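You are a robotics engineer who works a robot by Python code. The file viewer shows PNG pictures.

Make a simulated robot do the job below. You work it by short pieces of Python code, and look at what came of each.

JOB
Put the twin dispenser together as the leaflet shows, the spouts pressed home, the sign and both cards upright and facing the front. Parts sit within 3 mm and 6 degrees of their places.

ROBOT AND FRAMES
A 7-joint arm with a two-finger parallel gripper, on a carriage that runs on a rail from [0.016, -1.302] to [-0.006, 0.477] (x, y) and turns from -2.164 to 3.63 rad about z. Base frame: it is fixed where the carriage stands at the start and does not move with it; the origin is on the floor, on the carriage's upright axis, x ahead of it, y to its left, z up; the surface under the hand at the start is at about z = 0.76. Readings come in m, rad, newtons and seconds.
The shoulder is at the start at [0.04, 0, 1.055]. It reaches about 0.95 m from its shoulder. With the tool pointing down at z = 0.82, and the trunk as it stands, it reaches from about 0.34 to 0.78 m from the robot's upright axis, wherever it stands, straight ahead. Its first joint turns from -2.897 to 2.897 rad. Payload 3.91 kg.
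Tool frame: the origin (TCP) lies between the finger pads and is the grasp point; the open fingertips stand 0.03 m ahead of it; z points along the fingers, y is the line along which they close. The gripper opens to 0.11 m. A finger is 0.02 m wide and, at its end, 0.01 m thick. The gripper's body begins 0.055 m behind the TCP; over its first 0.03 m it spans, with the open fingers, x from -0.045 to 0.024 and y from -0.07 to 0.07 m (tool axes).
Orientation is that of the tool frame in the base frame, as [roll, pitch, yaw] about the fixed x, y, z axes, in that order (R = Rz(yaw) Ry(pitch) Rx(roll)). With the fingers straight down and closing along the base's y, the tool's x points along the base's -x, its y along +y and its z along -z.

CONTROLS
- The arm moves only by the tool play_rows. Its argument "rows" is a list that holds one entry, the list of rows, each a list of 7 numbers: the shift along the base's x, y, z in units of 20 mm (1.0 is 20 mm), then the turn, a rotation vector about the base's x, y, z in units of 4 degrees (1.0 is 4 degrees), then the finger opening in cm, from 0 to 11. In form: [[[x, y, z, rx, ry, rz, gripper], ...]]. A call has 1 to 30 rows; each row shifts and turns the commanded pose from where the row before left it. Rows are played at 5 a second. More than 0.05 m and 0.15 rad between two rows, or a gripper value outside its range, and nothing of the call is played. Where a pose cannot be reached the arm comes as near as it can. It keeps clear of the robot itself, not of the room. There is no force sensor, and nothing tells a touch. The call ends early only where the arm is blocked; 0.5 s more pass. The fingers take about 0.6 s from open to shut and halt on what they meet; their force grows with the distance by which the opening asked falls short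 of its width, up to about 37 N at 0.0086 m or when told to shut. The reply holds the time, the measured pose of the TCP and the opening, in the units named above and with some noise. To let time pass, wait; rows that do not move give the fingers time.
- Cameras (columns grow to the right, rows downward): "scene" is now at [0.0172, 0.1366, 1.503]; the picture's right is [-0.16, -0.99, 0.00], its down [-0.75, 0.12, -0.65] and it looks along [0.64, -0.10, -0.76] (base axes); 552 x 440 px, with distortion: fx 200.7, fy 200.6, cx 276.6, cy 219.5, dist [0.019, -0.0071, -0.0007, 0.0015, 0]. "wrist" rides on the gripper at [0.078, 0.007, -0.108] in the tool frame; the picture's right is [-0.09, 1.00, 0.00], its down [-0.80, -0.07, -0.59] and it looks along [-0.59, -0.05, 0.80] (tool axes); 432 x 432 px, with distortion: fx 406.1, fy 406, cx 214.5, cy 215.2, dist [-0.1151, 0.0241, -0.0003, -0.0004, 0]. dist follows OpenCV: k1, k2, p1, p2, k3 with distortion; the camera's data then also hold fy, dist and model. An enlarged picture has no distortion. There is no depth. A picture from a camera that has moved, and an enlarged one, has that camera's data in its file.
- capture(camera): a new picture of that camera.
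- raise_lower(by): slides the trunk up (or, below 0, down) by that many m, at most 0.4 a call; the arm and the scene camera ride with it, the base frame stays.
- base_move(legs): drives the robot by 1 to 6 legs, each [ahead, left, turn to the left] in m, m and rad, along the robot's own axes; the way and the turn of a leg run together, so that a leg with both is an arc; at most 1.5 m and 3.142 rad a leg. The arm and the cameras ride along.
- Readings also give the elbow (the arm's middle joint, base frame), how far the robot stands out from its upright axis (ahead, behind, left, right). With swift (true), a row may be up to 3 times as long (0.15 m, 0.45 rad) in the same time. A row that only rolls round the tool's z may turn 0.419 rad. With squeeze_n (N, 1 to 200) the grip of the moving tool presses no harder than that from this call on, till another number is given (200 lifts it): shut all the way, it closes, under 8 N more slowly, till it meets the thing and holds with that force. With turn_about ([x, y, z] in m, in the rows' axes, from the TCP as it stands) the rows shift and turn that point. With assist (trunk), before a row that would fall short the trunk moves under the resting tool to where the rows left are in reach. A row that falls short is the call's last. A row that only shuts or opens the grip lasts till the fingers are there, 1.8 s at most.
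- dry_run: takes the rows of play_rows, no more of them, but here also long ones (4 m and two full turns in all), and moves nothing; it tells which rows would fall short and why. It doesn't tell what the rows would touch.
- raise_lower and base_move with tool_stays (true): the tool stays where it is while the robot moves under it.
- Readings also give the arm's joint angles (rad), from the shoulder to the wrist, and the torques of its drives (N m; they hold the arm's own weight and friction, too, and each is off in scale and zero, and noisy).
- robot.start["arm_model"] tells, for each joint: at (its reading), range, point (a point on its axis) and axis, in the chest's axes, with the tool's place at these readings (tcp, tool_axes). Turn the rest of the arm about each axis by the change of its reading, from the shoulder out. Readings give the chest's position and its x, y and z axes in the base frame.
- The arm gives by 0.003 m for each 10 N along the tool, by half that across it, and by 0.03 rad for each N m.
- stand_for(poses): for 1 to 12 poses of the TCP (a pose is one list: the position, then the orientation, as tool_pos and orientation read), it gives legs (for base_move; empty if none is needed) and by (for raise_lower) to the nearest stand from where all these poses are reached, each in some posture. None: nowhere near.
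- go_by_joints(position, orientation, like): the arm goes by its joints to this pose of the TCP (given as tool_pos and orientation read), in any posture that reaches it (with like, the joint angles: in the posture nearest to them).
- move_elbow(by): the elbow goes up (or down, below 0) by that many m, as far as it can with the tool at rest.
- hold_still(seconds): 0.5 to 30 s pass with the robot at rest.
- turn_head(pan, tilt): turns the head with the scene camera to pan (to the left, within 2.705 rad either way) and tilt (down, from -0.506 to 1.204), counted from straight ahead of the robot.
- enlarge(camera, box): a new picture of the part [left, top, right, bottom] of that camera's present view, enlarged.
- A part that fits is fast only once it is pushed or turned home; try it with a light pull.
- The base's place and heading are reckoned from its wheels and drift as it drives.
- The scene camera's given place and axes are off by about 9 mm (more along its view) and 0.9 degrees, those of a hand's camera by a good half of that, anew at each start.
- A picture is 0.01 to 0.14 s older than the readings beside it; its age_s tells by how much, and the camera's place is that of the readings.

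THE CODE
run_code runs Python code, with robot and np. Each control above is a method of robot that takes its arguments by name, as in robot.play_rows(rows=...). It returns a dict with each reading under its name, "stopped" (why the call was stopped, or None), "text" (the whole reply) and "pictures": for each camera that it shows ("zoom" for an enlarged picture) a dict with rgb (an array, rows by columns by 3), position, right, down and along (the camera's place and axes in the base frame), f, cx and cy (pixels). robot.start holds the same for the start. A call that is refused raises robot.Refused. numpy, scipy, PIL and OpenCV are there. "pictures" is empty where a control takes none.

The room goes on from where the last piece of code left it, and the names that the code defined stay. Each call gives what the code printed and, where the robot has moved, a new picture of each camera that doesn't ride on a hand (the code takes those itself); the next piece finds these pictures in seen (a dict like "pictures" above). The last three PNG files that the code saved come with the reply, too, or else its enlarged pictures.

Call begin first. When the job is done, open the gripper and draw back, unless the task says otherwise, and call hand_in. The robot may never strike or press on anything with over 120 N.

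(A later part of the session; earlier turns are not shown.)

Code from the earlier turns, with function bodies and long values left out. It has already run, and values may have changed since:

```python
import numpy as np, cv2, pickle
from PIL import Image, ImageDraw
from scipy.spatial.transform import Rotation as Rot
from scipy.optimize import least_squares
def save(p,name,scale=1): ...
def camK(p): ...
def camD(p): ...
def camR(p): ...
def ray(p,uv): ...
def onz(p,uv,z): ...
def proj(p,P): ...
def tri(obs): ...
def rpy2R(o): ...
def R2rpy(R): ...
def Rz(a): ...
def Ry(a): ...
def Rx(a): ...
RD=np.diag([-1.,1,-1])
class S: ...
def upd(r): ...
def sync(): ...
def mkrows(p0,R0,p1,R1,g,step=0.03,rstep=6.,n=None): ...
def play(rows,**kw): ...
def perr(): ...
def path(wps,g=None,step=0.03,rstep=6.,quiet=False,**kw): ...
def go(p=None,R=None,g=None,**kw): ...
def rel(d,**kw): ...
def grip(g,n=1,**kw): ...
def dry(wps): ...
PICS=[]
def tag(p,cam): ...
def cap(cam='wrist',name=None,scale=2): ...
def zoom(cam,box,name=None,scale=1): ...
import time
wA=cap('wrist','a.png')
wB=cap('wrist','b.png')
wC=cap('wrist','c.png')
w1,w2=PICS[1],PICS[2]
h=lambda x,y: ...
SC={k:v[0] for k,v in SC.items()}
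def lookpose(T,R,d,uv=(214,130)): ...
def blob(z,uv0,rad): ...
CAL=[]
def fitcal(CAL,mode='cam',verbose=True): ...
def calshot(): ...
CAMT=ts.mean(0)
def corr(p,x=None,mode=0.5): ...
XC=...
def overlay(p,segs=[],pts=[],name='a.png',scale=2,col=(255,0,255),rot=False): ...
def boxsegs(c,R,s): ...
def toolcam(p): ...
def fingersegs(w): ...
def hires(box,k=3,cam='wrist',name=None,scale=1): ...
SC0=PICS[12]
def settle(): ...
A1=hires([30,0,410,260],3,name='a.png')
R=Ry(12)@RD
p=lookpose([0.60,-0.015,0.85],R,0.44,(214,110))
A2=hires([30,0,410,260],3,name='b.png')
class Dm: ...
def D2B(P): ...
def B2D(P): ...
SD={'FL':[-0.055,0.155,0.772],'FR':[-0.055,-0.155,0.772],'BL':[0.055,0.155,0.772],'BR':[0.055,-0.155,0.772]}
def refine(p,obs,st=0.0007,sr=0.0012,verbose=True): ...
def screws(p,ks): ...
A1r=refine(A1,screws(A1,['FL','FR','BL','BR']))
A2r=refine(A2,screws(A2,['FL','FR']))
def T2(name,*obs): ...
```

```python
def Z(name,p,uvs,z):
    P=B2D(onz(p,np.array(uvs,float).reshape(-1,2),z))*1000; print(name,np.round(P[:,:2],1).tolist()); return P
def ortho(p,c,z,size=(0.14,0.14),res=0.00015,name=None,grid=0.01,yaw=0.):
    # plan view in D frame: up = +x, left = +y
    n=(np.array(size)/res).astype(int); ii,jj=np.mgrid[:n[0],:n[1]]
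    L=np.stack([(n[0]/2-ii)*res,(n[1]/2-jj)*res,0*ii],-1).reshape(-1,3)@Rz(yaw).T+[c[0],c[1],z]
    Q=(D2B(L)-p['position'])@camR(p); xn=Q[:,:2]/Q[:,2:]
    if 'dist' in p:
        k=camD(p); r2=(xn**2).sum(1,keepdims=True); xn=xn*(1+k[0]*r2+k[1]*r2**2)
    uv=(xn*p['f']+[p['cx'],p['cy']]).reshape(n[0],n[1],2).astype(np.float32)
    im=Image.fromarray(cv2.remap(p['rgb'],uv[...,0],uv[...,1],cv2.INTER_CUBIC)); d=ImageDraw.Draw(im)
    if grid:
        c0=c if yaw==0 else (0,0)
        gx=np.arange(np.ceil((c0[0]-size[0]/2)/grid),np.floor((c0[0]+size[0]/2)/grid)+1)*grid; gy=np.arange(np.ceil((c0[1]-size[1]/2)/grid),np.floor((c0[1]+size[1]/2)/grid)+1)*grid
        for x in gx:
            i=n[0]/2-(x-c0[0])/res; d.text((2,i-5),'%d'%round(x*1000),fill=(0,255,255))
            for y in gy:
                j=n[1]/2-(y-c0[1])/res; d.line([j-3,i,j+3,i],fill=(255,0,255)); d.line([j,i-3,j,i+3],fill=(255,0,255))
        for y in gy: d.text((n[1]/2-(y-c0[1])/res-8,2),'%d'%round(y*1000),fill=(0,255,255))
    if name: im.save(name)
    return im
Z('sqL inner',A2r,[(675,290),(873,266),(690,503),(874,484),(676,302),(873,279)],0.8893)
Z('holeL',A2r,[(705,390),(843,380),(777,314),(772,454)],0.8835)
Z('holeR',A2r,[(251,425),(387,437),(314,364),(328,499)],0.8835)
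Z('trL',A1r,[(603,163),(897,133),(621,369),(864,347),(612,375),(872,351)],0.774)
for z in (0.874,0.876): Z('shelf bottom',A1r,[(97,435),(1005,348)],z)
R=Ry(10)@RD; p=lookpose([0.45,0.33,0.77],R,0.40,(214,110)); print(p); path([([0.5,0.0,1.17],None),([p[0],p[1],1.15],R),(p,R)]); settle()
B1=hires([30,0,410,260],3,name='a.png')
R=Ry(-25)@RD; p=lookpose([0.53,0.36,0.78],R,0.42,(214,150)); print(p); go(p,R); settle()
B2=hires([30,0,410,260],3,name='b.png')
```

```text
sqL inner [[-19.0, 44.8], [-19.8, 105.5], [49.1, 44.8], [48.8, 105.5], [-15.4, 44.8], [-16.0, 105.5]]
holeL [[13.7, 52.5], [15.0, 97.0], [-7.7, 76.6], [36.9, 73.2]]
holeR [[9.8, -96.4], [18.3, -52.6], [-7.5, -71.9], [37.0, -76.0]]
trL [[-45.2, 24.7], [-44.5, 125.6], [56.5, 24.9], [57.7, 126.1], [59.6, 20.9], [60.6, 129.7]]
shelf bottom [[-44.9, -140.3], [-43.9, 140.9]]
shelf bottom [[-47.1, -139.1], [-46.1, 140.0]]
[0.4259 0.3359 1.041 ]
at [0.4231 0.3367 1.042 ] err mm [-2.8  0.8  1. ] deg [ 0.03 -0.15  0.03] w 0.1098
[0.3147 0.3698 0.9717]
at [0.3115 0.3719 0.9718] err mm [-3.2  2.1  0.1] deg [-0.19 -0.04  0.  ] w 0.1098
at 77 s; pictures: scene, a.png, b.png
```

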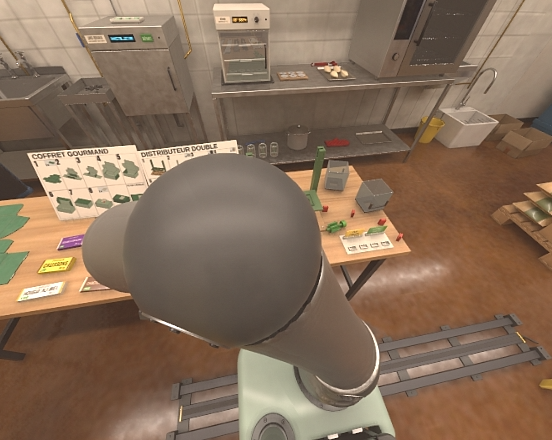

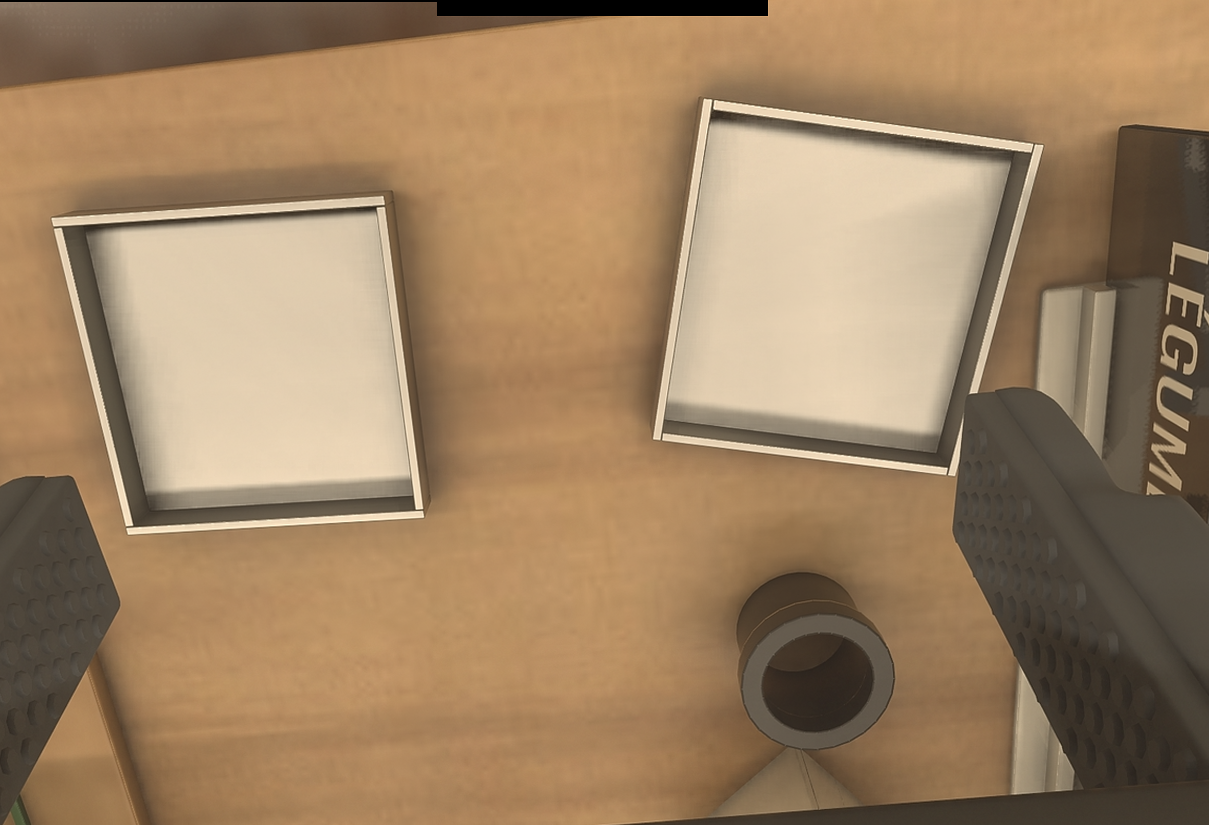

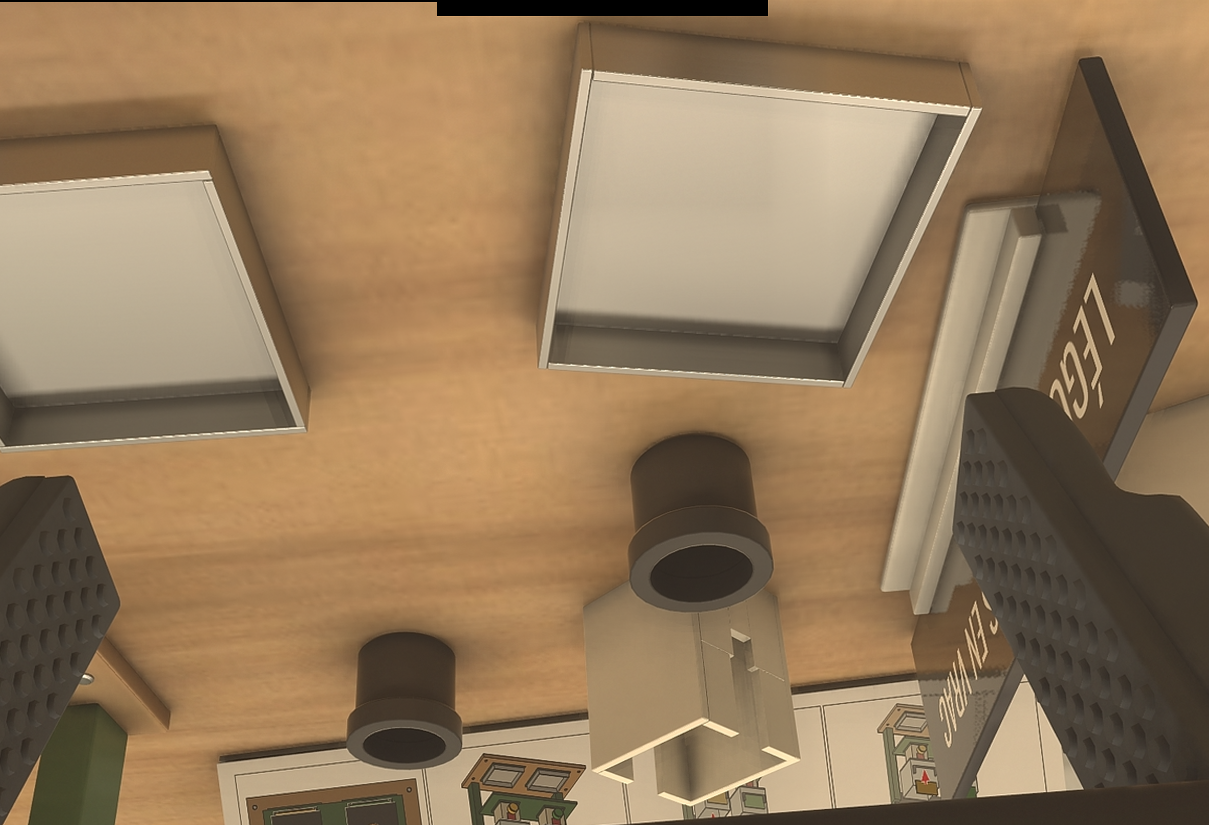

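```python
def TB(name,*obs):
    X,e=tri(obs); print(name,np.round(X*1000,1),[x.tolist() for x in e]); return X
a=[TB('T2 FR',(B1,(702,98)),(B2,(582,69))),TB('T2 FL',(B1,(1043,145)),(B2,(981,109))),TB('T2 BL',(B1,(955,476)),(B2,(851,388))),TB('T2 BR',(B1,(653,439)),(B2,(539,368)))]
print([np.linalg.norm(a[i]-a[i-1]) for i in range(4)])
TB('T1 FL',(B1,(384,196)),(B2,(210,171)));TB('T1 BL',(B1,(424,518)),(B2,(306,432)))
TB('T1 FL bottom',(B1,(393,191)),(B2,(217,125)))
TB('spout1 top',(B1,(817,682)),(B2,(701,572)))
def ZB(name,p,uvs,z):
    P=onz(p,np.array(uvs,float).reshape(-1,2),z); print(name,np.round(P[:,:2]*1000,1).tolist()); return P
def sqfit(P):
    c=P.mean(0); e=[P[(i+1)%4]-P[i] for i in range(4)]
    ang=np.degrees(np.angle(np.mean([np.exp(4j*np.arctan2(v[1],v[0])) for v in e]))/4)
    print('centre',np.round(c*1000,1),'yaw',round(ang,2),'sides',np.round([np.linalg.norm(v)*1000 for v in e],1)); return c,ang
zt=np.mean([x[2] for x in a])
T1=sqfit(ZB('T1',B1,[(51,218),(384,196),(424,518),(127,534)],zt))
T2_=sqfit(ZB('T2',B1,[(702,98),(1043,145),(955,476),(653,439)],zt))
for z in(0.758,0.76,0.762): ZB('T2 bottom',B2,[(579,23),(968,63)],z)
```

```text
T2 FR [379.7 382.9 777.8] [[2.6, 0.1], [-3.1, -0.2]]
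T2 FL [400.8 479.4 778.3] [[1.0, -0.1], [-1.1, -0.1]]
T2 BL [497.6 458.8 777.9] [[1.4, -0.0], [-1.4, -0.2]]
T2 BR [476.5 362.3 777.4] [[1.8, 0.1], [-1.9, -0.1]]
[np.float64(0.09898978427755127), np.float64(0.09879689737481882), np.float64(0.09891350804981622), np.float64(0.09878211387052922)]
T1 FL [397.  288.8 777.5] [[2.3, 0.4], [-2.8, -0.2]]
T1 BL [496.1 285.1 777.1] [[1.5, 0.2], [-1.6, -0.0]]
T1 FL bottom [397.1 288.9 760.1] [[2.0, 0.4], [-2.5, -0.2]]
spout1 top [554.7 409.4 804.3] [[1.5, 0.1], [-1.4, -0.2]]
T1 [[393.7, 189.4], [396.8, 288.2], [495.7, 284.8], [492.1, 185.9]]
centre [444.6 237.1 777.9] yaw -1.96 sides [98.9 99.  98.9 98.5]
T2 [[379.6, 382.2], [400.9, 479.3], [497.6, 458.4], [476.3, 361.7]]
centre [438.6 420.4 777.9] yaw -12.23 sides [99.4 98.9 99.  98.8]
T2 bottom [[381.5, 383.7], [402.8, 480.9]]
T2 bottom [[380.2, 383.7], [401.4, 480.3]]
T2 bottom [[378.9, 383.8], [399.9, 479.6]]
at 77 s; pictures: none, as the robot has not moved
```

```python
AM=robot.start['arm_model']
def FK(q,r=None,full=False):
    r=r or S.r
    T=np.eye(4); pts=[]
    for i in range(7):
        a=np.array(AM['axis'][i]);a=a/np.linalg.norm(a); p=np.array(AM['point'][i]); R=Rot.from_rotvec(a*(q[i]-AM['at'][i])).as_matrix()
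        M=np.eye(4);M[:3,:3]=R;M[:3,3]=p-R@p; pts.append((T[:3,:3]@p+T[:3,3],T[:3,:3]@a)); T=T@M
    C=np.array(r['chest axes']).T; c=np.array(r['chest position'])
    p=c+C@(T[:3,:3]@AM['tcp']+T[:3,3]); R=C@T[:3,:3]@np.array(AM['tool_axes']).T
    if full: return p,R,[(c+C@a,C@b) for a,b in pts]
    return p,R
R=RD; p=lookpose(SC['FL'],R,0.28,(214,90)); print(p)
path([([0.40,0.3,1.02],R),(p,R)]); settle()
def meas():
    w=cap(); X=D2B(SD['FL']); uv=proj(corr(w),X); z=zoom('wrist',[uv[0]-36,uv[1]-36,uv[0]+36,uv[1]+36]); u=proj(corr(z),X); c,a,con=blob(z,u,60)
    q=corr(z); q0=dict(q); R=Rot.from_rotvec([0,0,0]).as_matrix()
    fp,fR=FK(S.q); ct=z['position']-S.cR@CAMT
    # where the tool must be (xy) if its turn and height were as commanded
    qq=corr(dict(z,tp=S.cp,tR=S.cR),None,0.); vis=(X-onz(qq,c,0.772))*1000
    print('tool',np.round((S.p-S.cp)*1000,1),'cam',np.round((ct-S.cp)*1000,1),'fk',np.round((fp-S.cp)*1000,1),'vis',np.round(vis[:2],2),'rot',np.round(perr()[1],2),np.round(np.degrees(Rot.from_matrix(fR@S.cR.T).as_rotvec()),2))
meas()
for d in [(1,0,0),(1,0,0),(0,1,0),(0,1,0),(-0.5,0,0),(-0.5,0,0),(0,-0.5,0),(0,-0.5,0),(0,0,-1),(0,0,-1)]:
    rel(np.array(d)*0.001,quiet=True); print(d,end=' '); meas()
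settle(); meas(); settle(); meas()
save(PICS[-1],'a.png')
```

```text
[0.5239 0.1405 0.9283]
at [0.5224 0.1387 0.9301] err mm [-1.5 -1.8  1.8] deg [ 0.09  0.06 -0.03] w 0.1098
tool [-1.3 -2.   1.7] cam [-0.8 -1.1  0.5] fk [-1.6 -0.3 -0.4] vis [-1.09 -0.21] rot [ 0.09 -0.   -0.03] [ 0.12 -0.06  0.02]
(1, 0, 0) tool [-2.  -0.9  0.3] cam [ 0.  -0.8  1.1] fk [-1.6  1.  -1.1] vis [-0.76  0.64] rot [ 0.09 -0.   -0.03] [0.13 0.01 0.03]
(1, 0, 0) tool [-3.1 -0.9  0.3] cam [-1.2 -0.8  1.1] fk [-2.7  1.  -1. ] vis [-1.91  0.7 ] rot [ 0.09 -0.   -0.03] [0.14 0.01 0.03]
(0, 1, 0) tool [-1.6  1.   0.9] cam [-0.5 -0.7  0.7] fk [-1.5  1.5 -0.7] vis [-0.56  0.54] rot [ 0.09 -0.   -0.03] [ 0.14 -0.04  0.06]
(0, 1, 0) tool [-1.2  1.   1. ] cam [-1.  -0.3  0.6] fk [-1.6  1.8 -0.6] vis [-0.46  0.56] rot [ 0.09 -0.   -0.03] [0.13 0.01 0.13]
(-0.5, 0, 0) tool [-1.5  0.6  0.8] cam [-1.6 -1.   0.6] fk [-1.9  1.4 -0.9] vis [-1.14  0.74] rot [ 0.09 -0.   -0.03] [ 0.13 -0.    0.11]
(-0.5, 0, 0) tool [-2.1  0.9  0.3] cam [-2.4 -0.3  0.8] fk [-2.5  1.5 -1. ] vis [-1.73  0.91] rot [ 0.09 -0.   -0.03] [0.14 0.   0.03]
(0, -0.5, 0) tool [-2.4  0.8 -0.1] cam [-0.9  0.2  1. ] fk [-1.1  0.7 -0.5] vis [-0.72  0.3 ] rot [ 0.09 -0.   -0.03] [ 0.17 -0.1   0.05]
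(0, -0.5, 0) tool [-2.4  1.4 -0.1] cam [-0.9  0.8  1. ] fk [-1.2  1.3 -0.5] vis [-0.75  0.84] rot [ 0.09 -0.   -0.03] [ 0.17 -0.1   0.05]
(0, 0, -1) tool [-1.6  0.7 -0.3] cam [-1.5 -1.4 -0.5] fk [-0.9  1.3 -0.5] vis [-0.78  0.84] rot [ 0.09 -0.   -0.03] [ 0.14 -0.1   0.05]
(0, 0, -1) tool [-0.4 -0.6  0.4] cam [-0.8 -0.7  0. ] fk [-1.9 -0.3 -1.1] vis [-1.12 -0.26] rot [ 0.09  0.06 -0.03] [ 0.09 -0.01  0.02]
tool [-0.4 -0.5  0.4] cam [-0.8 -0.6  0. ] fk [-1.9 -0.2 -1.1] vis [-1.06 -0.17] rot [ 0.09 -0.   -0.03] [ 0.08 -0.01  0.02]
tool [-0.3 -0.5  0.4] cam [-0.8 -0.6  0.1] fk [-1.9 -0.2 -1.1] vis [-1.01 -0.16] rot [ 0.09 -0.   -0.03] [ 0.08 -0.01  0.02]
at 85 s; pictures: scene, a.png
```

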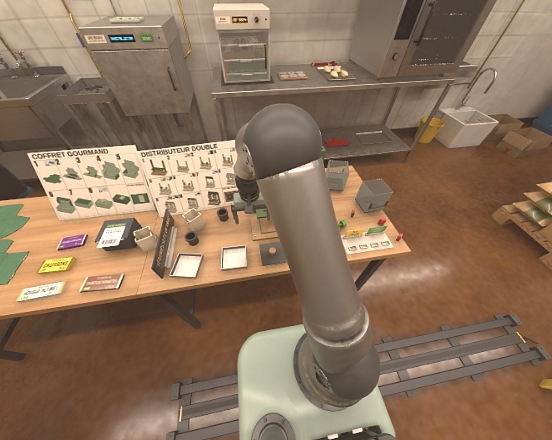

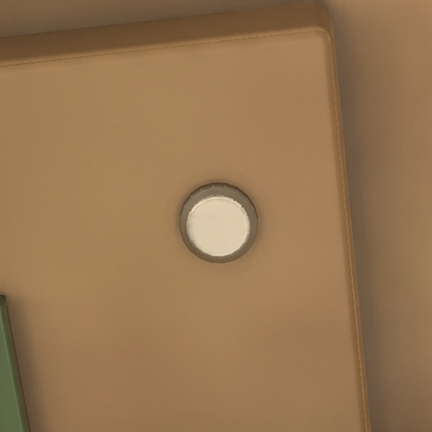

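```python
LOG=[]
def upd(r):
    if 'tool_pos' in r:
        S.r=r; S.p=np.array(r['tool_pos'],float); S.R=rpy2R(r['orientation']); S.w=r['grip_width']
        S.q=np.array(r['joint angles']); S.tau=np.array(r['joint torques']); S.base=np.array(r['robot x, y, heading'])
        LOG.append({k:v for k,v in r.items() if k not in('pictures','text')})
    return r
def tag(p,cam):
    p=dict(p); p['cam']=cam; p['tp']=S.p.copy(); p['tR']=S.R.copy(); p['base']=S.base.copy(); p['id']=len(PICS); p['rd']=LOG[-1]; PICS.append(p); return p
go([0.48,0.12,1.05],RD)
rng=np.random.default_rng(1)
t=time.time()
for i in range(14):
    yaw=[0,40,80,100,60,20,-20,-60,-100,-80,-40,0,30,-30][i]; tilt=rng.uniform(-35,8); roll=rng.uniform(-15,15)
    p=np.array([rng.uniform(0.42,0.52),[0.1,0.3,0.35,0.1,-0.1,-0.3,-0.4,-0.3,-0.1,0.1,0.3,0.4,0.2,0][i],rng.uniform(1.0,1.12)])
    go(p,Rz(yaw)@Rx(roll)@Ry(tilt*(1 if abs(yaw)<70 else 0.4))@RD,quiet=True)
    for j in range(3): rel(rng.normal(size=3)*0.006,quiet=True)
print(time.time()-t,len(LOG))
E=np.array([np.r_[(FK(l['joint angles'],l)[0]-l['tool_pos'])*1000,np.degrees(Rot.from_matrix(FK(l['joint angles'],l)[1]@rpy2R(l['orientation']).T).as_rotvec())] for l in LOG]); print(np.round(E,2))
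```

```text
at [0.4797 0.1202 1.0502] err mm [-0.3  0.2  0.2] deg [0.02 0.   0.09] w 0.1098
46.29426383972168 57
[[-0.   -0.1  -0.59  0.11 -0.14  0.12]
 [ 0.45  0.16  1.18  0.04 -0.11  0.12]
 [ 0.61 -0.36 -0.91  0.02  0.05 -0.01]
 [-0.56  0.44 -0.92 -0.02  0.14  0.08]
 [ 1.23 -1.82  1.19  0.08 -0.07 -0.01]
 [-0.92  0.7   0.15  0.02 -0.02 -0.02]
 [ 0.21 -1.1  -0.84 -0.06 -0.1  -0.02]
 [-0.05  0.17  0.92  0.02 -0.03 -0.02]
 [ 0.45 -0.48  0.11 -0.02  0.03 -0.11]
 [ 2.17  0.29 -0.94 -0.05 -0.03  0.04]
 [-0.74 -0.25 -1.16  0.    0.15 -0.03]
 [ 0.36 -0.92 -1.12 -0.06  0.19 -0.04]
 [-1.71 -0.07  0.48  0.06  0.1   0.02]
 [ 0.08 -0.29 -0.75  0.01 -0.06 -0.01]
 [ 0.2  -1.74 -0.62 -0.08 -0.11  0.05]
 [ 0.08  0.31 -0.49 -0.07 -0.06  0.12]
 [-0.34 -0.91 -0.43 -0.12  0.03 -0.02]
 [-0.49 -0.41 -0.    0.1   0.15  0.14]
 [-0.14 -0.75 -1.05 -0.1   0.03 -0.1 ]
 [-0.14 -0.97 -0.12 -0.06 -0.01 -0.13]
 [-1.06  0.29 -1.21 -0.08 -0.06 -0.01]
 [ 0.21 -0.15  0.34 -0.22 -0.02 -0.  ]
 [-0.54  1.07 -0.31 -0.18  0.06  0.03]
 [-0.82 -1.03 -0.04 -0.2   0.02  0.05]
 [ 1.19 -0.99  0.4   0.    0.01 -0.05]
 [-0.98 -1.42 -0.45  0.06  0.02 -0.08]
 [ 0.06  0.06  0.01  0.06  0.04  0.06]
 [ 0.58  0.22 -0.4   0.08  0.06 -0.  ]
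 [-0.24 -0.13  0.79 -0.02  0.03 -0.16]
 [-1.28 -1.77  0.36 -0.01 -0.08 -0.29]
 [ 0.37 -0.31 -0.02  0.16 -0.07  0.04]
 [ 0.03 -0.46 -0.83 -0.09  0.11 -0.12]
 [-1.16 -0.2  -0.66  0.11  0.05  0.03]
 [-0.59 -0.64 -0.04 -0.08 -0.13 -0.08]
 [ 0.82 -0.1  -0.19 -0.06 -0.04 -0.  ]
 [ 0.32 -0.86  0.19 -0.07 -0.06 -0.01]
 [-1.03 -1.59 -0.44 -0.04 -0.02 -0.01]
 [ 0.12 -1.66 -0.58  0.04  0.13 -0.07]
 [ 0.79 -0.39 -0.14  0.03 -0.06 -0.12]
 [-0.28 -1.07 -1.06 -0.05 -0.06 -0.02]
 [ 0.26 -1.21 -0.18  0.08 -0.11  0.07]
 [-0.05 -0.18 -0.13 -0.1  -0.02 -0.06]
 [ 0.85 -1.26  1.26  0.08  0.1  -0.08]
 [-0.45  0.59 -0.26 -0.04 -0.03  0.07]
 [-0.06  2.11 -0.52 -0.06  0.02  0.17]
 [-0.64 -0.64 -0.62  0.01  0.05 -0.07]
 [ 0.65 -0.32 -1.06 -0.02  0.09 -0.03]
 [-0.24 -0.91 -0.61 -0.07  0.13 -0.14]
 [-0.15  0.89 -0.45 -0.17  0.01 -0.04]
 [ 0.36  0.21 -0.37 -0.07  0.06  0.09]
 [-0.4   0.15 -0.18 -0.02 -0.05 -0.03]
 [ 1.19  0.57  0.49  0.05  0.06 -0.08]
 [ 0.6  -0.75  0.45  0.06  0.08 -0.16]
 [ 0.94 -0.35 -0.33 -0.07 -0.17  0.08]
 [-0.03 -1.85  0.47 -0.13  0.   -0.03]
 [ 1.08  0.18 -0.38 -0.08 -0.01 -0.02]
 [ 0.01  0.73 -0.79 -0.09  0.08  0.14]]
at 140 s; pictures: scene
```

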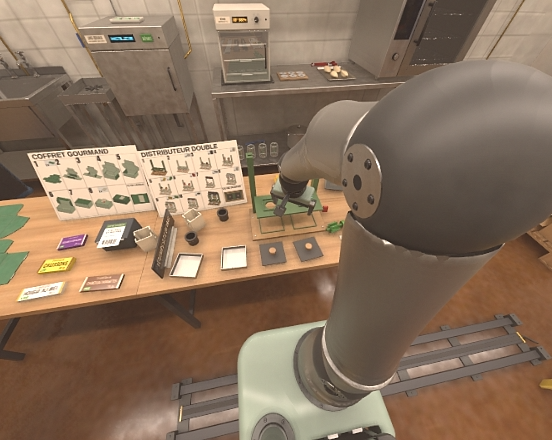

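```python
FKB=-E.mean(0)[:3]/1000; print(FKB,E.mean(0),E.std(0))
def upd(r):
    if 'tool_pos' in r:
        S.r=r; S.w=r['grip_width']
        S.q=np.array(r['joint angles']); S.tau=np.array(r['joint torques']); S.base=np.array(r['robot x, y, heading'])
        p,R=FK(S.q,r); S.p=p+FKB; S.R=Rot.from_matrix(R).as_matrix()
        if np.linalg.norm(S.p-r['tool_pos'])>0.0035: print('FK differs',S.p-r['tool_pos'])
        LOG.append({k:v for k,v in r.items() if k not in('pictures','text')})
    return r
_corr=corr
def corr(p,x=None,mode=0.): return _corr(p,x,mode)
CALold=CAL; CAL=[]
go([0.45,-0.1,1.1],RD)
for T,yaw,tilt,d,uv in [('FR',0,10,0.30,(214,100)),('FR',-30,0,0.33,(214,130)),('FR',0,-25,0.33,(214,100)),('FR',50,-5,0.30,(214,100)),('FR',95,0,0.33,(260,100)),('FR',100,-20,0.35,(214,100)),('FL',30,-10,0.45,(280,180)),('FL',50,10,0.33,(214,130)),('FL',0,5,0.28,(214,80)),('FL',0,-25,0.33,(214,100)),('FL',-45,0,0.30,(200,100)),('FL',-95,0,0.33,(170,100)),('FL',-100,-20,0.35,(214,100)),('FL',-5,-15,0.50,(370,90))]:
    R=Rz(yaw)@Ry(tilt)@RD; p=lookpose(SC[T],R,d,uv)
    if p[0]>0.47: assert p[2]>0.925,p
    path([([p[0],p[1],max(p[2],1.0)],R),(p,R)],quiet=True); w=calshot()
XCold=XC.copy()
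for m in('cam',0.25,0.):
    XCn,P,r=fitcal(CAL,m); print(np.round(r.T,1))
save(w,'a.png')
```

```text
[-0.      0.0004  0.0002] [ 0.0209 -0.3734 -0.2349 -0.0241  0.0064 -0.0131] [0.7152 0.7958 0.6076 0.0809 0.0806 0.0863]
at [ 0.4477 -0.1013  1.0996] err mm [-2.3 -1.3 -0.4] deg [ 0.12  0.19 -0.06] w 0.1098
FR [ 3.9 -0.9] 7.4 85 0.301 True
BR [5.4 1.8] 6.48 84 0.339 True
FR [6.2 2.2] 6.85 106 0.331 True
BR [ -21.2 -106. ] 39.46 1 0.383 False
FR [3.7 4.5] 6.76 68 0.332 True
BR [-1.  -3.3] 3.26 73 0.417 False
FR [-2.2  9.1] 7.09 75 0.302 True
BR [-2.2  7. ] 6.13 68 0.351 True
FR [4.  2.6] 7.2 75 0.329 True
BR [-0.2  2.4] 7.6 68 0.336 True
FR [10.4 -4.2] 6.67 64 0.352 True
BR [ 9.1 -6.2] 7.31 65 0.361 True
FL [ 3.1 -4.6] 6.4 79 0.451 True
BL [ 4.2 -5.3] 6.17 53 0.517 True
FL [-4.1  7. ] 7.07 78 0.329 True
BL [13.5 16. ] 2.11 50 0.367 False
FL [ 6.1 -8.4] 7.48 82 0.281 True
BL [ 4.8 -5.4] 6.38 71 0.324 True
FL [-1.1  1.3] 6.64 69 0.332 True
BL [-1.7 -7.3] 3.57 66 0.417 False
FL [-1.1 -3.7] 7.2 70 0.301 True
BL [ 1.1 -3.5] 6.61 66 0.341 True
FL [12.4  1.4] 7.2 91 0.329 True
BL [6.4 2.2] 7.71 61 0.329 True
FL [12.1 -1.1] 6.53 86 0.348 True
BL [ 9.4 -2.2] 7.51 59 0.349 True
FL [-0.7 -1.4] 7.51 60 0.498 True
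FR [3.9 0.6] 6.89 69 0.514 True
BR [ 4.1 -0.4] 6.29 54 0.584 True
BL [-30.1   5.9] 4.86 12 0.57 False
cam rms mm 0.5314168464077385 t mm [ 5.7351  2.2083 -1.4074] r deg [-0.3776  0.5831  0.6153] sd [0.6281 0.6528 1.182 ] [0.1009 0.0882 0.1369]
{'BL': array([0.6486, 0.1409, 0.7731]), 'BR': array([ 0.6531, -0.1695,  0.7726]), 'FL': array([0.538 , 0.1395, 0.7728]), 'FR': array([ 0.5423, -0.1705,  0.7725])}
[[ 0.5  0.2  0.8 -0.8 -0.2 -0.9  1.1  0.7 -0.  -0.2  0.1 -0.3  0.4 -0.4 -0.5 -0.3  1.   0.9 -1.3 -1.3 -0.   0.1 -0.4  0.2  0.3]
 [ 0.4 -0.   0.3  0.4 -0.7 -0.1  0.  -0.   0.1  0.1  0.2  0.3 -0.3 -0.1 -0.5  0.7  0.6  0.5 -0.2 -0.  -0.8 -0.3 -0.1 -0.4  0. ]]
0.25 rms mm 0.45552440906859565 t mm [5.427  2.3171 1.1655] r deg [-0.3017  0.5476  0.6044] sd [0.5097 0.577  0.9492] [0.0839 0.0733 0.1164]
{'BL': array([0.6483, 0.1407, 0.7721]), 'BR': array([ 0.6525, -0.1694,  0.7721]), 'FL': array([0.5383, 0.1391, 0.772 ]), 'FR': array([ 0.5424, -0.1706,  0.7721])}
[[ 0.1 -0.1  0.1 -0.1  0.5  0.3  0.4  0.5 -0.6 -0.8 -0.3 -0.3  0.7 -0.5 -0.3  0.2  0.9  0.5 -0.5 -0.3 -0.3 -0.4  0.3  0.1  0.2]
 [ 0.4  0.2  0.2  0.1 -0.9 -0.7 -0.4 -0.5  0.5  0.7  0.2  0.1 -1.3  0.8  0.  -0.2  0.8  0.3 -0.1 -0.3 -0.2 -0.1  0.  -0.1  0.1]]
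0.0 rms mm 0.542360110065793 t mm [5.3287 2.3134 2.0813] r deg [-0.2795  0.5363  0.6057] sd [0.6218 0.7097 1.1753] [0.1033 0.0895 0.145 ]
{'BL': array([0.6482, 0.1407, 0.7718]), 'BR': array([ 0.6523, -0.1694,  0.7719]), 'FL': array([0.5385, 0.139 , 0.7717]), 'FR': array([ 0.5424, -0.1705,  0.772 ])}
[[ 0.  -0.2 -0.1  0.1  0.7  0.7  0.2  0.3 -0.8 -1.1 -0.4 -0.3  0.7 -0.5 -0.2  0.4  0.8  0.3 -0.3 -0.1 -0.4 -0.6  0.5  0.1  0.1]
 [ 0.4  0.2  0.2 -0.  -1.  -0.9 -0.5 -0.6  0.7  0.9  0.1  0.  -1.5  1.2  0.2 -0.6  0.8  0.2 -0.  -0.3 -0.  -0.   0.1 -0.   0.1]]
at 182 s; pictures: scene, a.png
```

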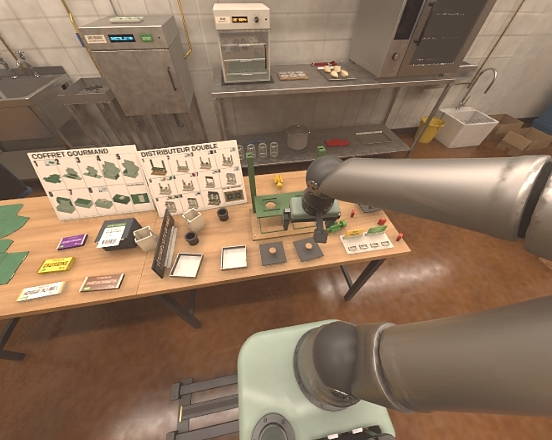

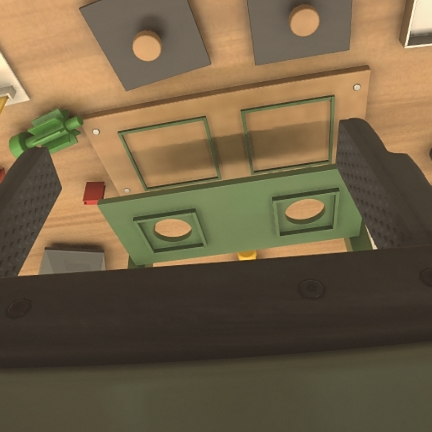

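```python
def corr(p,x=None,mode=0.35): return _corr(p,x,mode)
XC,P,r=fitcal(CAL+CALold,0.35); SC.update(P)
Dm.o=np.array([*np.mean([SC[k][:2] for k in SC],0),0.]); v=SC['FL']+SC['BL']-SC['FR']-SC['BR']; Dm.yaw=np.degrees(np.arctan2(-v[0],v[1])); print(Dm.o,Dm.yaw)
def RTD(yaw,t): return Rz(yaw)@Ry(-t)@Rz(180)@RD
print(S.q,S.cp)
for p in ([0.40,0.237,0.795],[0.40,0.43,0.795],D2B([-0.04,0.075,0.805]),D2B([-0.04,-0.075,0.805])):
    r=robot.stand_for(poses=[list(map(float,np.r_[p,R2rpy(RTD(0,45))]))]); print(r['text'])
dry([([0.42,0.237,1.0],Rz(90)@RD),([0.42,0.237,1.0],Rz(170)@RD),([0.40,0.237,0.9],RTD(0,45)),([0.40,0.237,0.795],None),([0.40,0.237,0.85],None),(D2B([-0.1,0.075,0.85]),None),(D2B([-0.04,0.075,0.805]),None),(D2B([-0.1,-0.075,0.83]),None),(D2B([-0.04,-0.075,0.805]),None)])
```

```text
0.35 rms mm 0.5086432868937509 t mm [5.4067 3.1982 1.4662] r deg [-0.1146  0.5926  0.6022] sd [0.4065 0.513  0.708 ] [0.0665 0.0546 0.0903]
{'BL': array([0.6484, 0.1407, 0.7717]), 'BR': array([ 0.6525, -0.1692,  0.7712]), 'FL': array([0.5382, 0.1392, 0.7718]), 'FR': array([ 0.5423, -0.1705,  0.7716])}
[ 0.5954 -0.0149  0.    ] 0.7547021926160551
[-1.075 -0.485 -0.845  2.421 -0.59   0.876  0.674] [ 0.349  -0.0096  1.072 ]
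legs: []
by: 0.0
legs: []
by: 0.0
legs: []
by: 0.0
legs: []
by: 0.0
every row is in reach
at 182 s; pictures: scene
```

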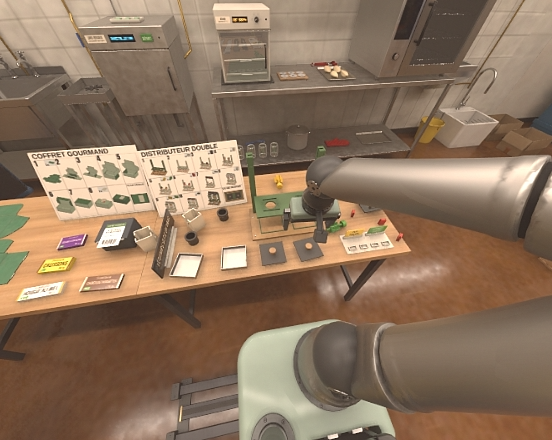

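```python
XC,P,r=fitcal(CAL,0.35); SC.update(P)
Dm.o=np.array([*np.mean([SC[k][:2] for k in SC],0),0.]); v=SC['FL']+SC['BL']-SC['FR']-SC['BR']; Dm.yaw=np.degrees(np.arctan2(-v[0],v[1])); print(Dm.o,Dm.yaw)
wl=corr(w); wAc=corr(wA,None,0.5); wBc=corr(wB,None,0.5); wCc=corr(wC,None,0.5)
TB('knobL',(wl,(304,22)),(wAc,h(536,84)),(wBc,h(162,158))); TB('knobR',(wl,(146,48)),(wAc,h(301,104)),(corr(w2,None,.5),h(775,192)))
TB('sign top front',(B2,(1184,304)),(wCc,h(477,53)))
ZB('sign bottom front',B2,[(1079,60),(1100,57)],0.764)
R=Ry(-35)@RD; p=lookpose([0.45,0.0,0.77],R,0.30,(214,100)); print(p)
save(wl,'a.png',2)
```

```text
0.35 rms mm 0.4339944267960255 t mm [5.4675 2.3102 0.821 ] r deg [-0.3097  0.5522  0.6036] sd [0.4836 0.5432 0.8977] [0.0793 0.0695 0.1096]
{'BL': array([0.6484, 0.1407, 0.7722]), 'BR': array([ 0.6526, -0.1695,  0.7722]), 'FL': array([0.5383, 0.1392, 0.7721]), 'FR': array([ 0.5424, -0.1706,  0.7721])}
[ 0.5954 -0.015   0.    ] 0.7695995672191882
knobL [441.9  76.6 789.1] [[0.0, 0.0], [-0.1, 0.3], [0.0, -0.3]]
knobR [439.3 -74.8 790.7] [[0.3, -0.3], [-0.4, -0.2], [0.1, 0.3]]
sign top front [398.4 506.3 850.3] [[-5.2, 2.1], [0.8, -0.6]]
sign bottom front [[400.8, 506.7], [400.5, 511.8]]
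[0.3288 0.0019 0.8957]
at 182 s; pictures: a.png
```

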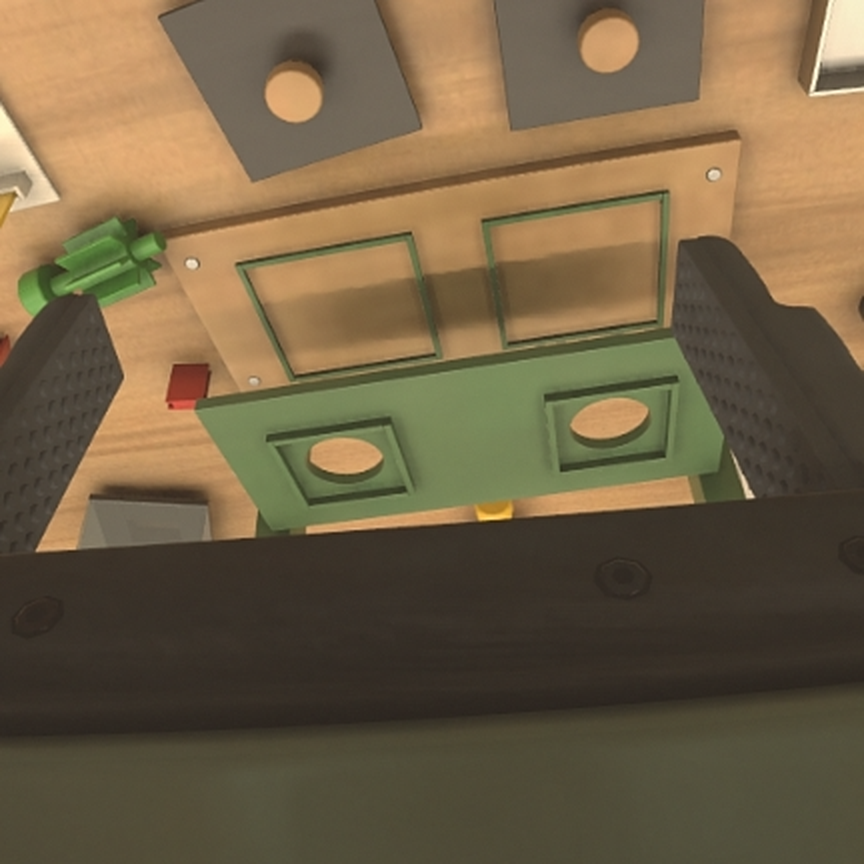

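```python
def fine(p,R=None,tol=0.0004,n=3,quiet=False,axes=(1,1,1),**kw):
    p=np.array(p,float); R=S.cR if R is None else R
    for i in range(n):
        e=(p-S.p)*axes; a=Rot.from_matrix(R@S.R.T).as_rotvec()
        if np.abs(e).max()<tol and np.abs(a).max()<0.004: break
        a=a*(np.abs(a)>0.003)
        go(S.cp+e*0.8*(np.abs(e)>tol*0.6),Rot.from_rotvec(a*0.7).as_matrix()@S.cR,quiet=True,**kw)
    if not quiet: print('fine err',np.round((S.p-p)*1000,2),np.round(np.degrees(Rot.from_matrix(S.R@R.T).as_rotvec()),2),'cmd off',np.round((S.cp-p)*1000,1),'w',S.w)
def goto(p,R=None,step=0.03,**kw):
    R=S.cR if R is None else R
    go(p,R,quiet=True,step=step); settle(); fine(p,R,**kw)
def st(): print('q',S.q,'tau',S.tau,'elbow',S.r['elbow'],'chest',S.r['chest position'])
c1,y1=T1
path([([0.42,0.237,1.0],Rz(90)@RD),([0.42,0.237,1.0],Rz(170)@RD),([0.40,0.237,0.92],RTD(y1,45))]); st()
Rg=RTD(y1,45); pg=np.r_[c1[:2],0.7943]+Rz(y1)@[-0.04,0,0]
goto(pg+[0,0,0.05],Rg); st()
def traysegs(c,yaw,zb): return boxsegs([c[0],c[1],zb+0.009],Rz(yaw),[0.099,0.099,0.018])
H=hires([0,0,432,270],2); overlay(H,traysegs(c1,y1,0.76),name='a.png',scale=1.3);
```

```text
at [0.3991 0.237  0.921 ] err mm [-0.9 -0.   1. ] deg [ 0.21 -0.24  0.04] w 0.1098
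q [-2.857 -1.073 -1.763  2.452 -2.032  1.55  -0.859] tau [ 0.03 14.94  7.46 -2.24 -0.71  0.68  0.14] elbow [0.3738, -0.0569, 1.229] chest [-0.0004, 0.0009, 1.0545]
fine err [0.66 0.   0.72] [0.15 0.51 0.04] cmd off [ 3.7  4.5 -3.4] w 0.1098
q [-2.861 -1.468 -1.864  2.41  -2.354  1.759 -0.944] tau [ 0.32 16.13  8.58  0.72 -0.7   0.56  0.14] elbow [0.4142, -0.0715, 1.094] chest [0.0004, 0.0011, 1.0651]
at 194 s; pictures: scene, a.png
```

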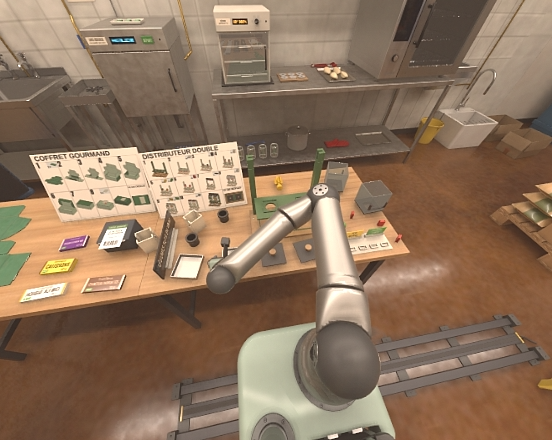

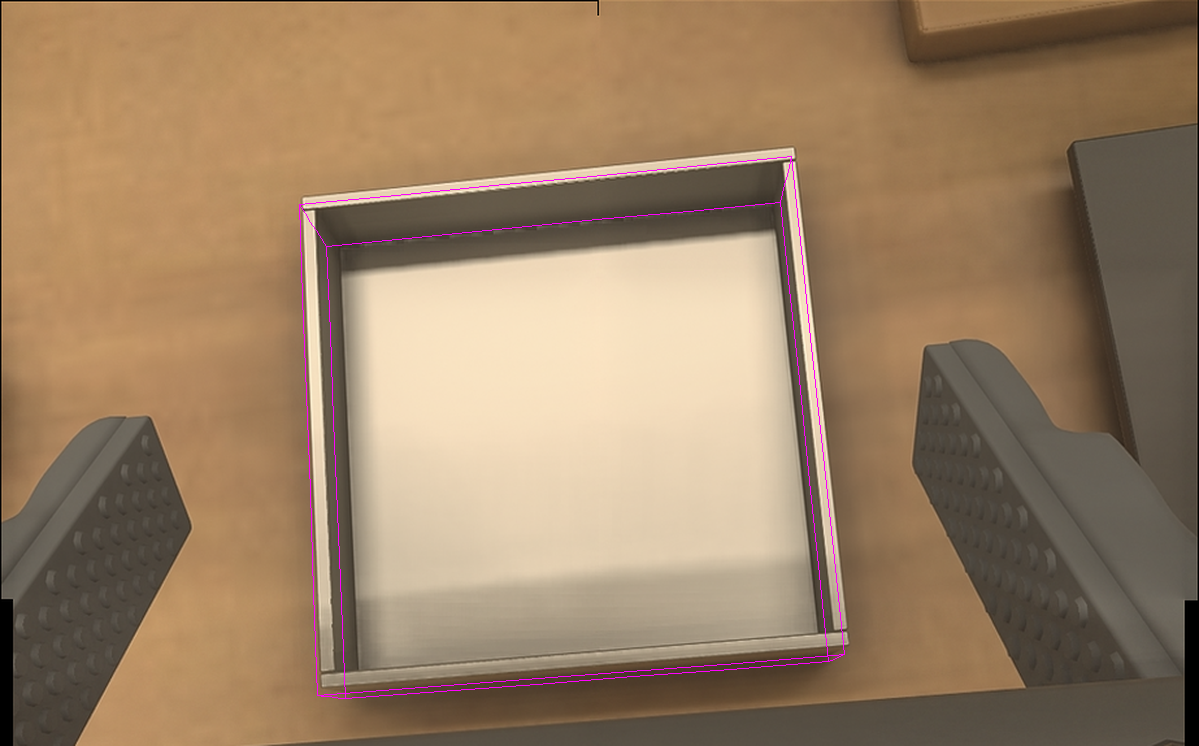

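```python
go([0.42,0.237,1.0],RTD(y1,30)); st()
RNG=np.array(AM['range'])
def IK(p,R,q0,chest=None,wq=0.01):
    rr={'chest axes':S.r['chest axes'],'chest position':S.r['chest position'] if chest is None else chest}
    q0=np.array(q0,float)
    def res(q):
        a,b=FK(q,rr); return np.r_[(a-p)*10,Rot.from_matrix(b@R.T).as_rotvec()*3,wq*(q-q0)]
    s=least_squares(res,np.clip(q0,RNG[:,0]+.02,RNG[:,1]-.02),bounds=(RNG[:,0],RNG[:,1]))
    a,b,J=FK(s.x,rr,True)
    return s.x,round(float(np.linalg.norm(s.fun[:6])*100),1),J[3][0]
for cy in (0,-0.25):
  print('base',cy)
  for p,R in ((pg,Rg),(D2B([-0.12,0.075,0.85]),RTD(0.7,45)),(D2B([-0.034,0.075,0.805]),RTD(0.7,45)),(D2B([-0.034,-0.075,0.805]),RTD(0.7,45)),([0.43,0.38,0.795],RTD(78,45))):
    j1=-np.arctan2(p[1]-cy,p[0]-0.18)
    print(IK(np.array(p),R,[j1,0.6,0,2.0,-1.8,0.8,-1.2],chest=[0,cy,1.10]))
```

```text
at [0.4158 0.2307 1.004 ] err mm [-4.2 -6.3  4. ] deg [0.19 0.12 0.27] w 0.1098
q [-2.662 -1.108 -1.421  2.274 -1.627  1.525 -1.264] tau [ 0.83 14.11  9.09 -3.96 -0.63  0.13  0.05] elbow [0.3563, -0.1221, 1.2323] chest [0.0002, -0.0003, 1.058]
base 0
(array([-0.5541,  0.9492,  0.2832,  2.3203, -2.3072,  1.0249, -0.1053]), 0.0, array([0.3151, 0.1826, 1.2917]))
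(array([ 0.286 ,  0.8198,  0.4893,  2.4781, -2.7947,  0.9488, -0.4273]), 0.0, array([ 0.3334, -0.0677,  1.3349]))
(array([ 0.3031,  0.9928,  0.4919,  2.184 , -2.7818,  0.8305, -0.5639]), 0.0, array([ 0.3665, -0.0834,  1.2796]))
(array([ 0.978 ,  1.1943,  0.8178,  2.1577, -2.8623,  0.7091, -1.1298]), 0.0, array([ 0.2656, -0.2856,  1.2156]))
(array([ 0.1577,  1.287 ,  0.8771,  2.012 , -2.8623,  0.2878, -1.5876]), 0.0, array([ 0.4115, -0.0296,  1.1831]))
base -0.25
(array([-1.0837,  1.0753,  0.0923,  1.6266, -1.5361,  0.7817, -0.6407]), 0.0, array([0.2018, 0.0628, 1.2476]))
(array([-0.6192,  0.8215,  0.224 ,  2.0986, -2.1076,  0.7666, -0.4067]), 0.0, array([ 0.2822, -0.0671,  1.3318]))
(array([-0.4926,  1.0004,  0.2394,  1.8421, -2.1637,  0.7073, -0.536 ]), 0.0, array([ 0.3351, -0.0815,  1.2742]))
(array([-0.0351,  0.9751,  0.4028,  2.0946, -2.5628,  0.8197, -0.4838]), 0.0, array([ 0.3733, -0.2235,  1.2844]))
(array([-0.5729,  1.2866,  0.603 ,  1.3391, -2.3726,  0.0735, -1.5711]), 0.0, array([ 0.3422, -0.0295,  1.1766]))
at 195 s; pictures: scene
```

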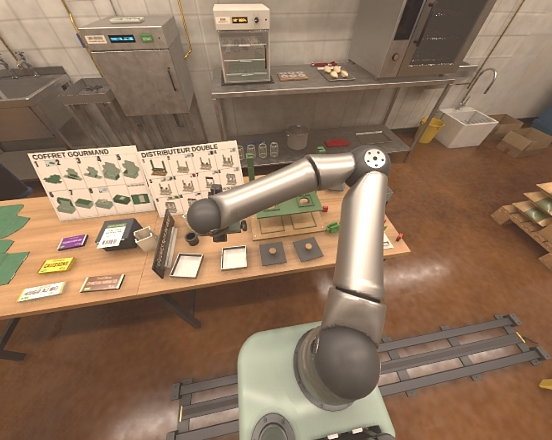

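```python
def byj(p,R,like=None):
    kw={} if like is None else {'like':[float(x) for x in like]}
    r=upd(robot.go_by_joints(position=[float(x) for x in p],orientation=[float(x) for x in R2rpy(R)],**kw))
    if r['stopped']: print('STOPPED',r['stopped'])
    S.cp=np.array(p,float); S.cR=R.copy(); print('byj',np.round(perr()[0],1),np.round(perr()[1],2)); st(); return r
go([0.42,0.237,1.12],Rz(120)@RD); st()
q,e,el=IK(np.array([0.42,0.237,1.12]),Rz(90)@RD,[-0.5,0.3,0,1.8,0,1.1,-1.1]); print(q,e,el)
byj([0.42,0.237,1.12],Rz(90)@RD,q)
```

```text
at [0.4157 0.2326 1.1241] err mm [-4.3 -4.4  4.1] deg [ 0.13  0.16 -0.29] w 0.1098
q [-2.646 -0.986 -1.306  1.805 -0.937  1.653 -0.672] tau [ 1.   15.13  9.42 -4.24 -0.08 -0.02  0.06] elbow [0.3313, -0.1165, 1.2746] chest [0.0002, -0.0002, 1.0584]
[-0.5403  0.1671  0.0202  1.7934 -0.0035  1.1811 -1.0093] 0.0 [0.1259 0.0521 1.4268]
byj [ 0.6 -0.5  0.5] [ 0.01 -0.1   0.01]
q [-0.546  0.166  0.012  1.792 -0.003  1.182 -1.012] tau [  0.31 -13.42   0.5   -8.31   0.04  -0.03   0.05] elbow [0.1254, 0.0506, 1.4259] chest [0.0002, -0.0004, 1.0577]
at 203 s; pictures: scene
```

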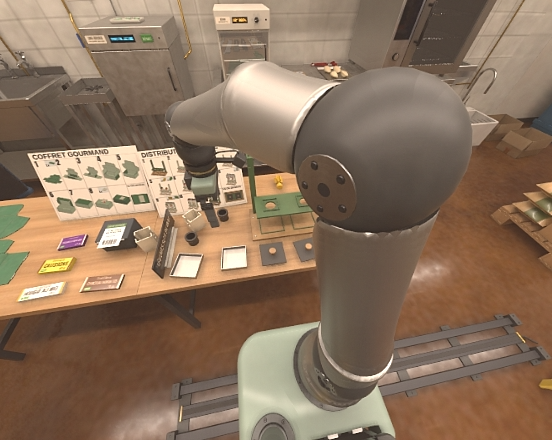

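```python
OBJ={'T1':(B2D(T1[0]),T1[1]-Dm.yaw),'T2':(B2D(T2_[0]),T2_[1]-Dm.yaw)}
Dm0=(Dm.o.copy(),Dm.yaw)
def bmove(legs):
    r=upd(robot.base_move(legs=legs)); print(r['stopped'],r['robot x, y, heading'],r['chest position'],r['tool_pos']); settle(); sync(); return r
def screwobs(ks=('FL','FR','BL','BR'),rad=70):
    w=cap(); out=[]
    for k in ks:
        X=D2B(SD[k]); uv=proj(corr(w),X)
        if not(15<uv[0]<417 and 12<uv[1]<250): continue
        uv=np.clip(uv,37,395)
        z=corr(zoom('wrist',[uv[0]-36,uv[1]-36,uv[0]+36,uv[1]+36])); u=proj(z,X)
        c,a,con=blob(z,u,rad); d=np.linalg.norm(X-z['position']); dia=2*np.sqrt(a/np.pi)/z['f']*d*1000
        ok=5.5<dia<8.2 and con>30
        print(k,np.round(B2D(onz(z,c,0.772))*1000-np.array(SD[k])*1000,1)[:2],round(dia,1),ok,end='; ')
        if ok: out.append((k,z,c))
    print(); return out
def fitD(obs):
    def res(x): return np.concatenate([(onz(z,c,0.772)-(Rz(x[2])@SD[k]+[x[0],x[1],0]))[:2]*1000 for k,z,c in obs])
    s=least_squares(res,[Dm.o[0],Dm.o[1],Dm.yaw]); print('D',s.x,'was',Dm.o,Dm.yaw,'rms',np.sqrt(np.mean(s.fun**2)))
    Dm.o=np.array([s.x[0],s.x[1],0.]); Dm.yaw=s.x[2]
bmove([[0,-0.25,0]])
r=upd(robot.raise_lower(by=0.045)); settle(); sync(); st()
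R=Ry(-5)@RD; p=lookpose(D2B([-0.055,0,0.772]),R,0.45,(214,60)); print(p); go(p,R); settle(); obs=screwobs(rad=90); st(); cap('wrist','a.png')
```

```text
None [0.0024, -0.2541, -0.001] [0.0028, -0.2558, 1.058] [0.4219, -0.0183, 1.1194]
q [-0.546  0.164  0.012  1.789 -0.003  1.185 -1.012] tau [  0.31 -13.58   0.76  -8.03  -0.03   0.04   0.08] elbow [0.1262, -0.2036, 1.4694] chest [0.0041, -0.2569, 1.1012]
[ 0.4701 -0.0123  1.0923]
at [ 0.4696 -0.0123  1.0928] err mm [-0.6  0.   0.5] deg [-0.    0.05  0.02] w 0.1098
FL [0.8 0.7] 8.0 True; FR [ 0.8 -0.4] 7.8 True; BL [-24.7  -3.5] 62.7 False; BR [-27.5   5.7] 59.6 False; 
q [-0.686  0.305 -0.175  1.819  0.012  0.948  0.511] tau [  0.34 -15.94  -0.01  -7.51  -0.07  -0.09   0.06] elbow [0.1613, -0.165, 1.4534] chest [0.0041, -0.2569, 1.1012]
at 211 s; pictures: scene, a.png
```

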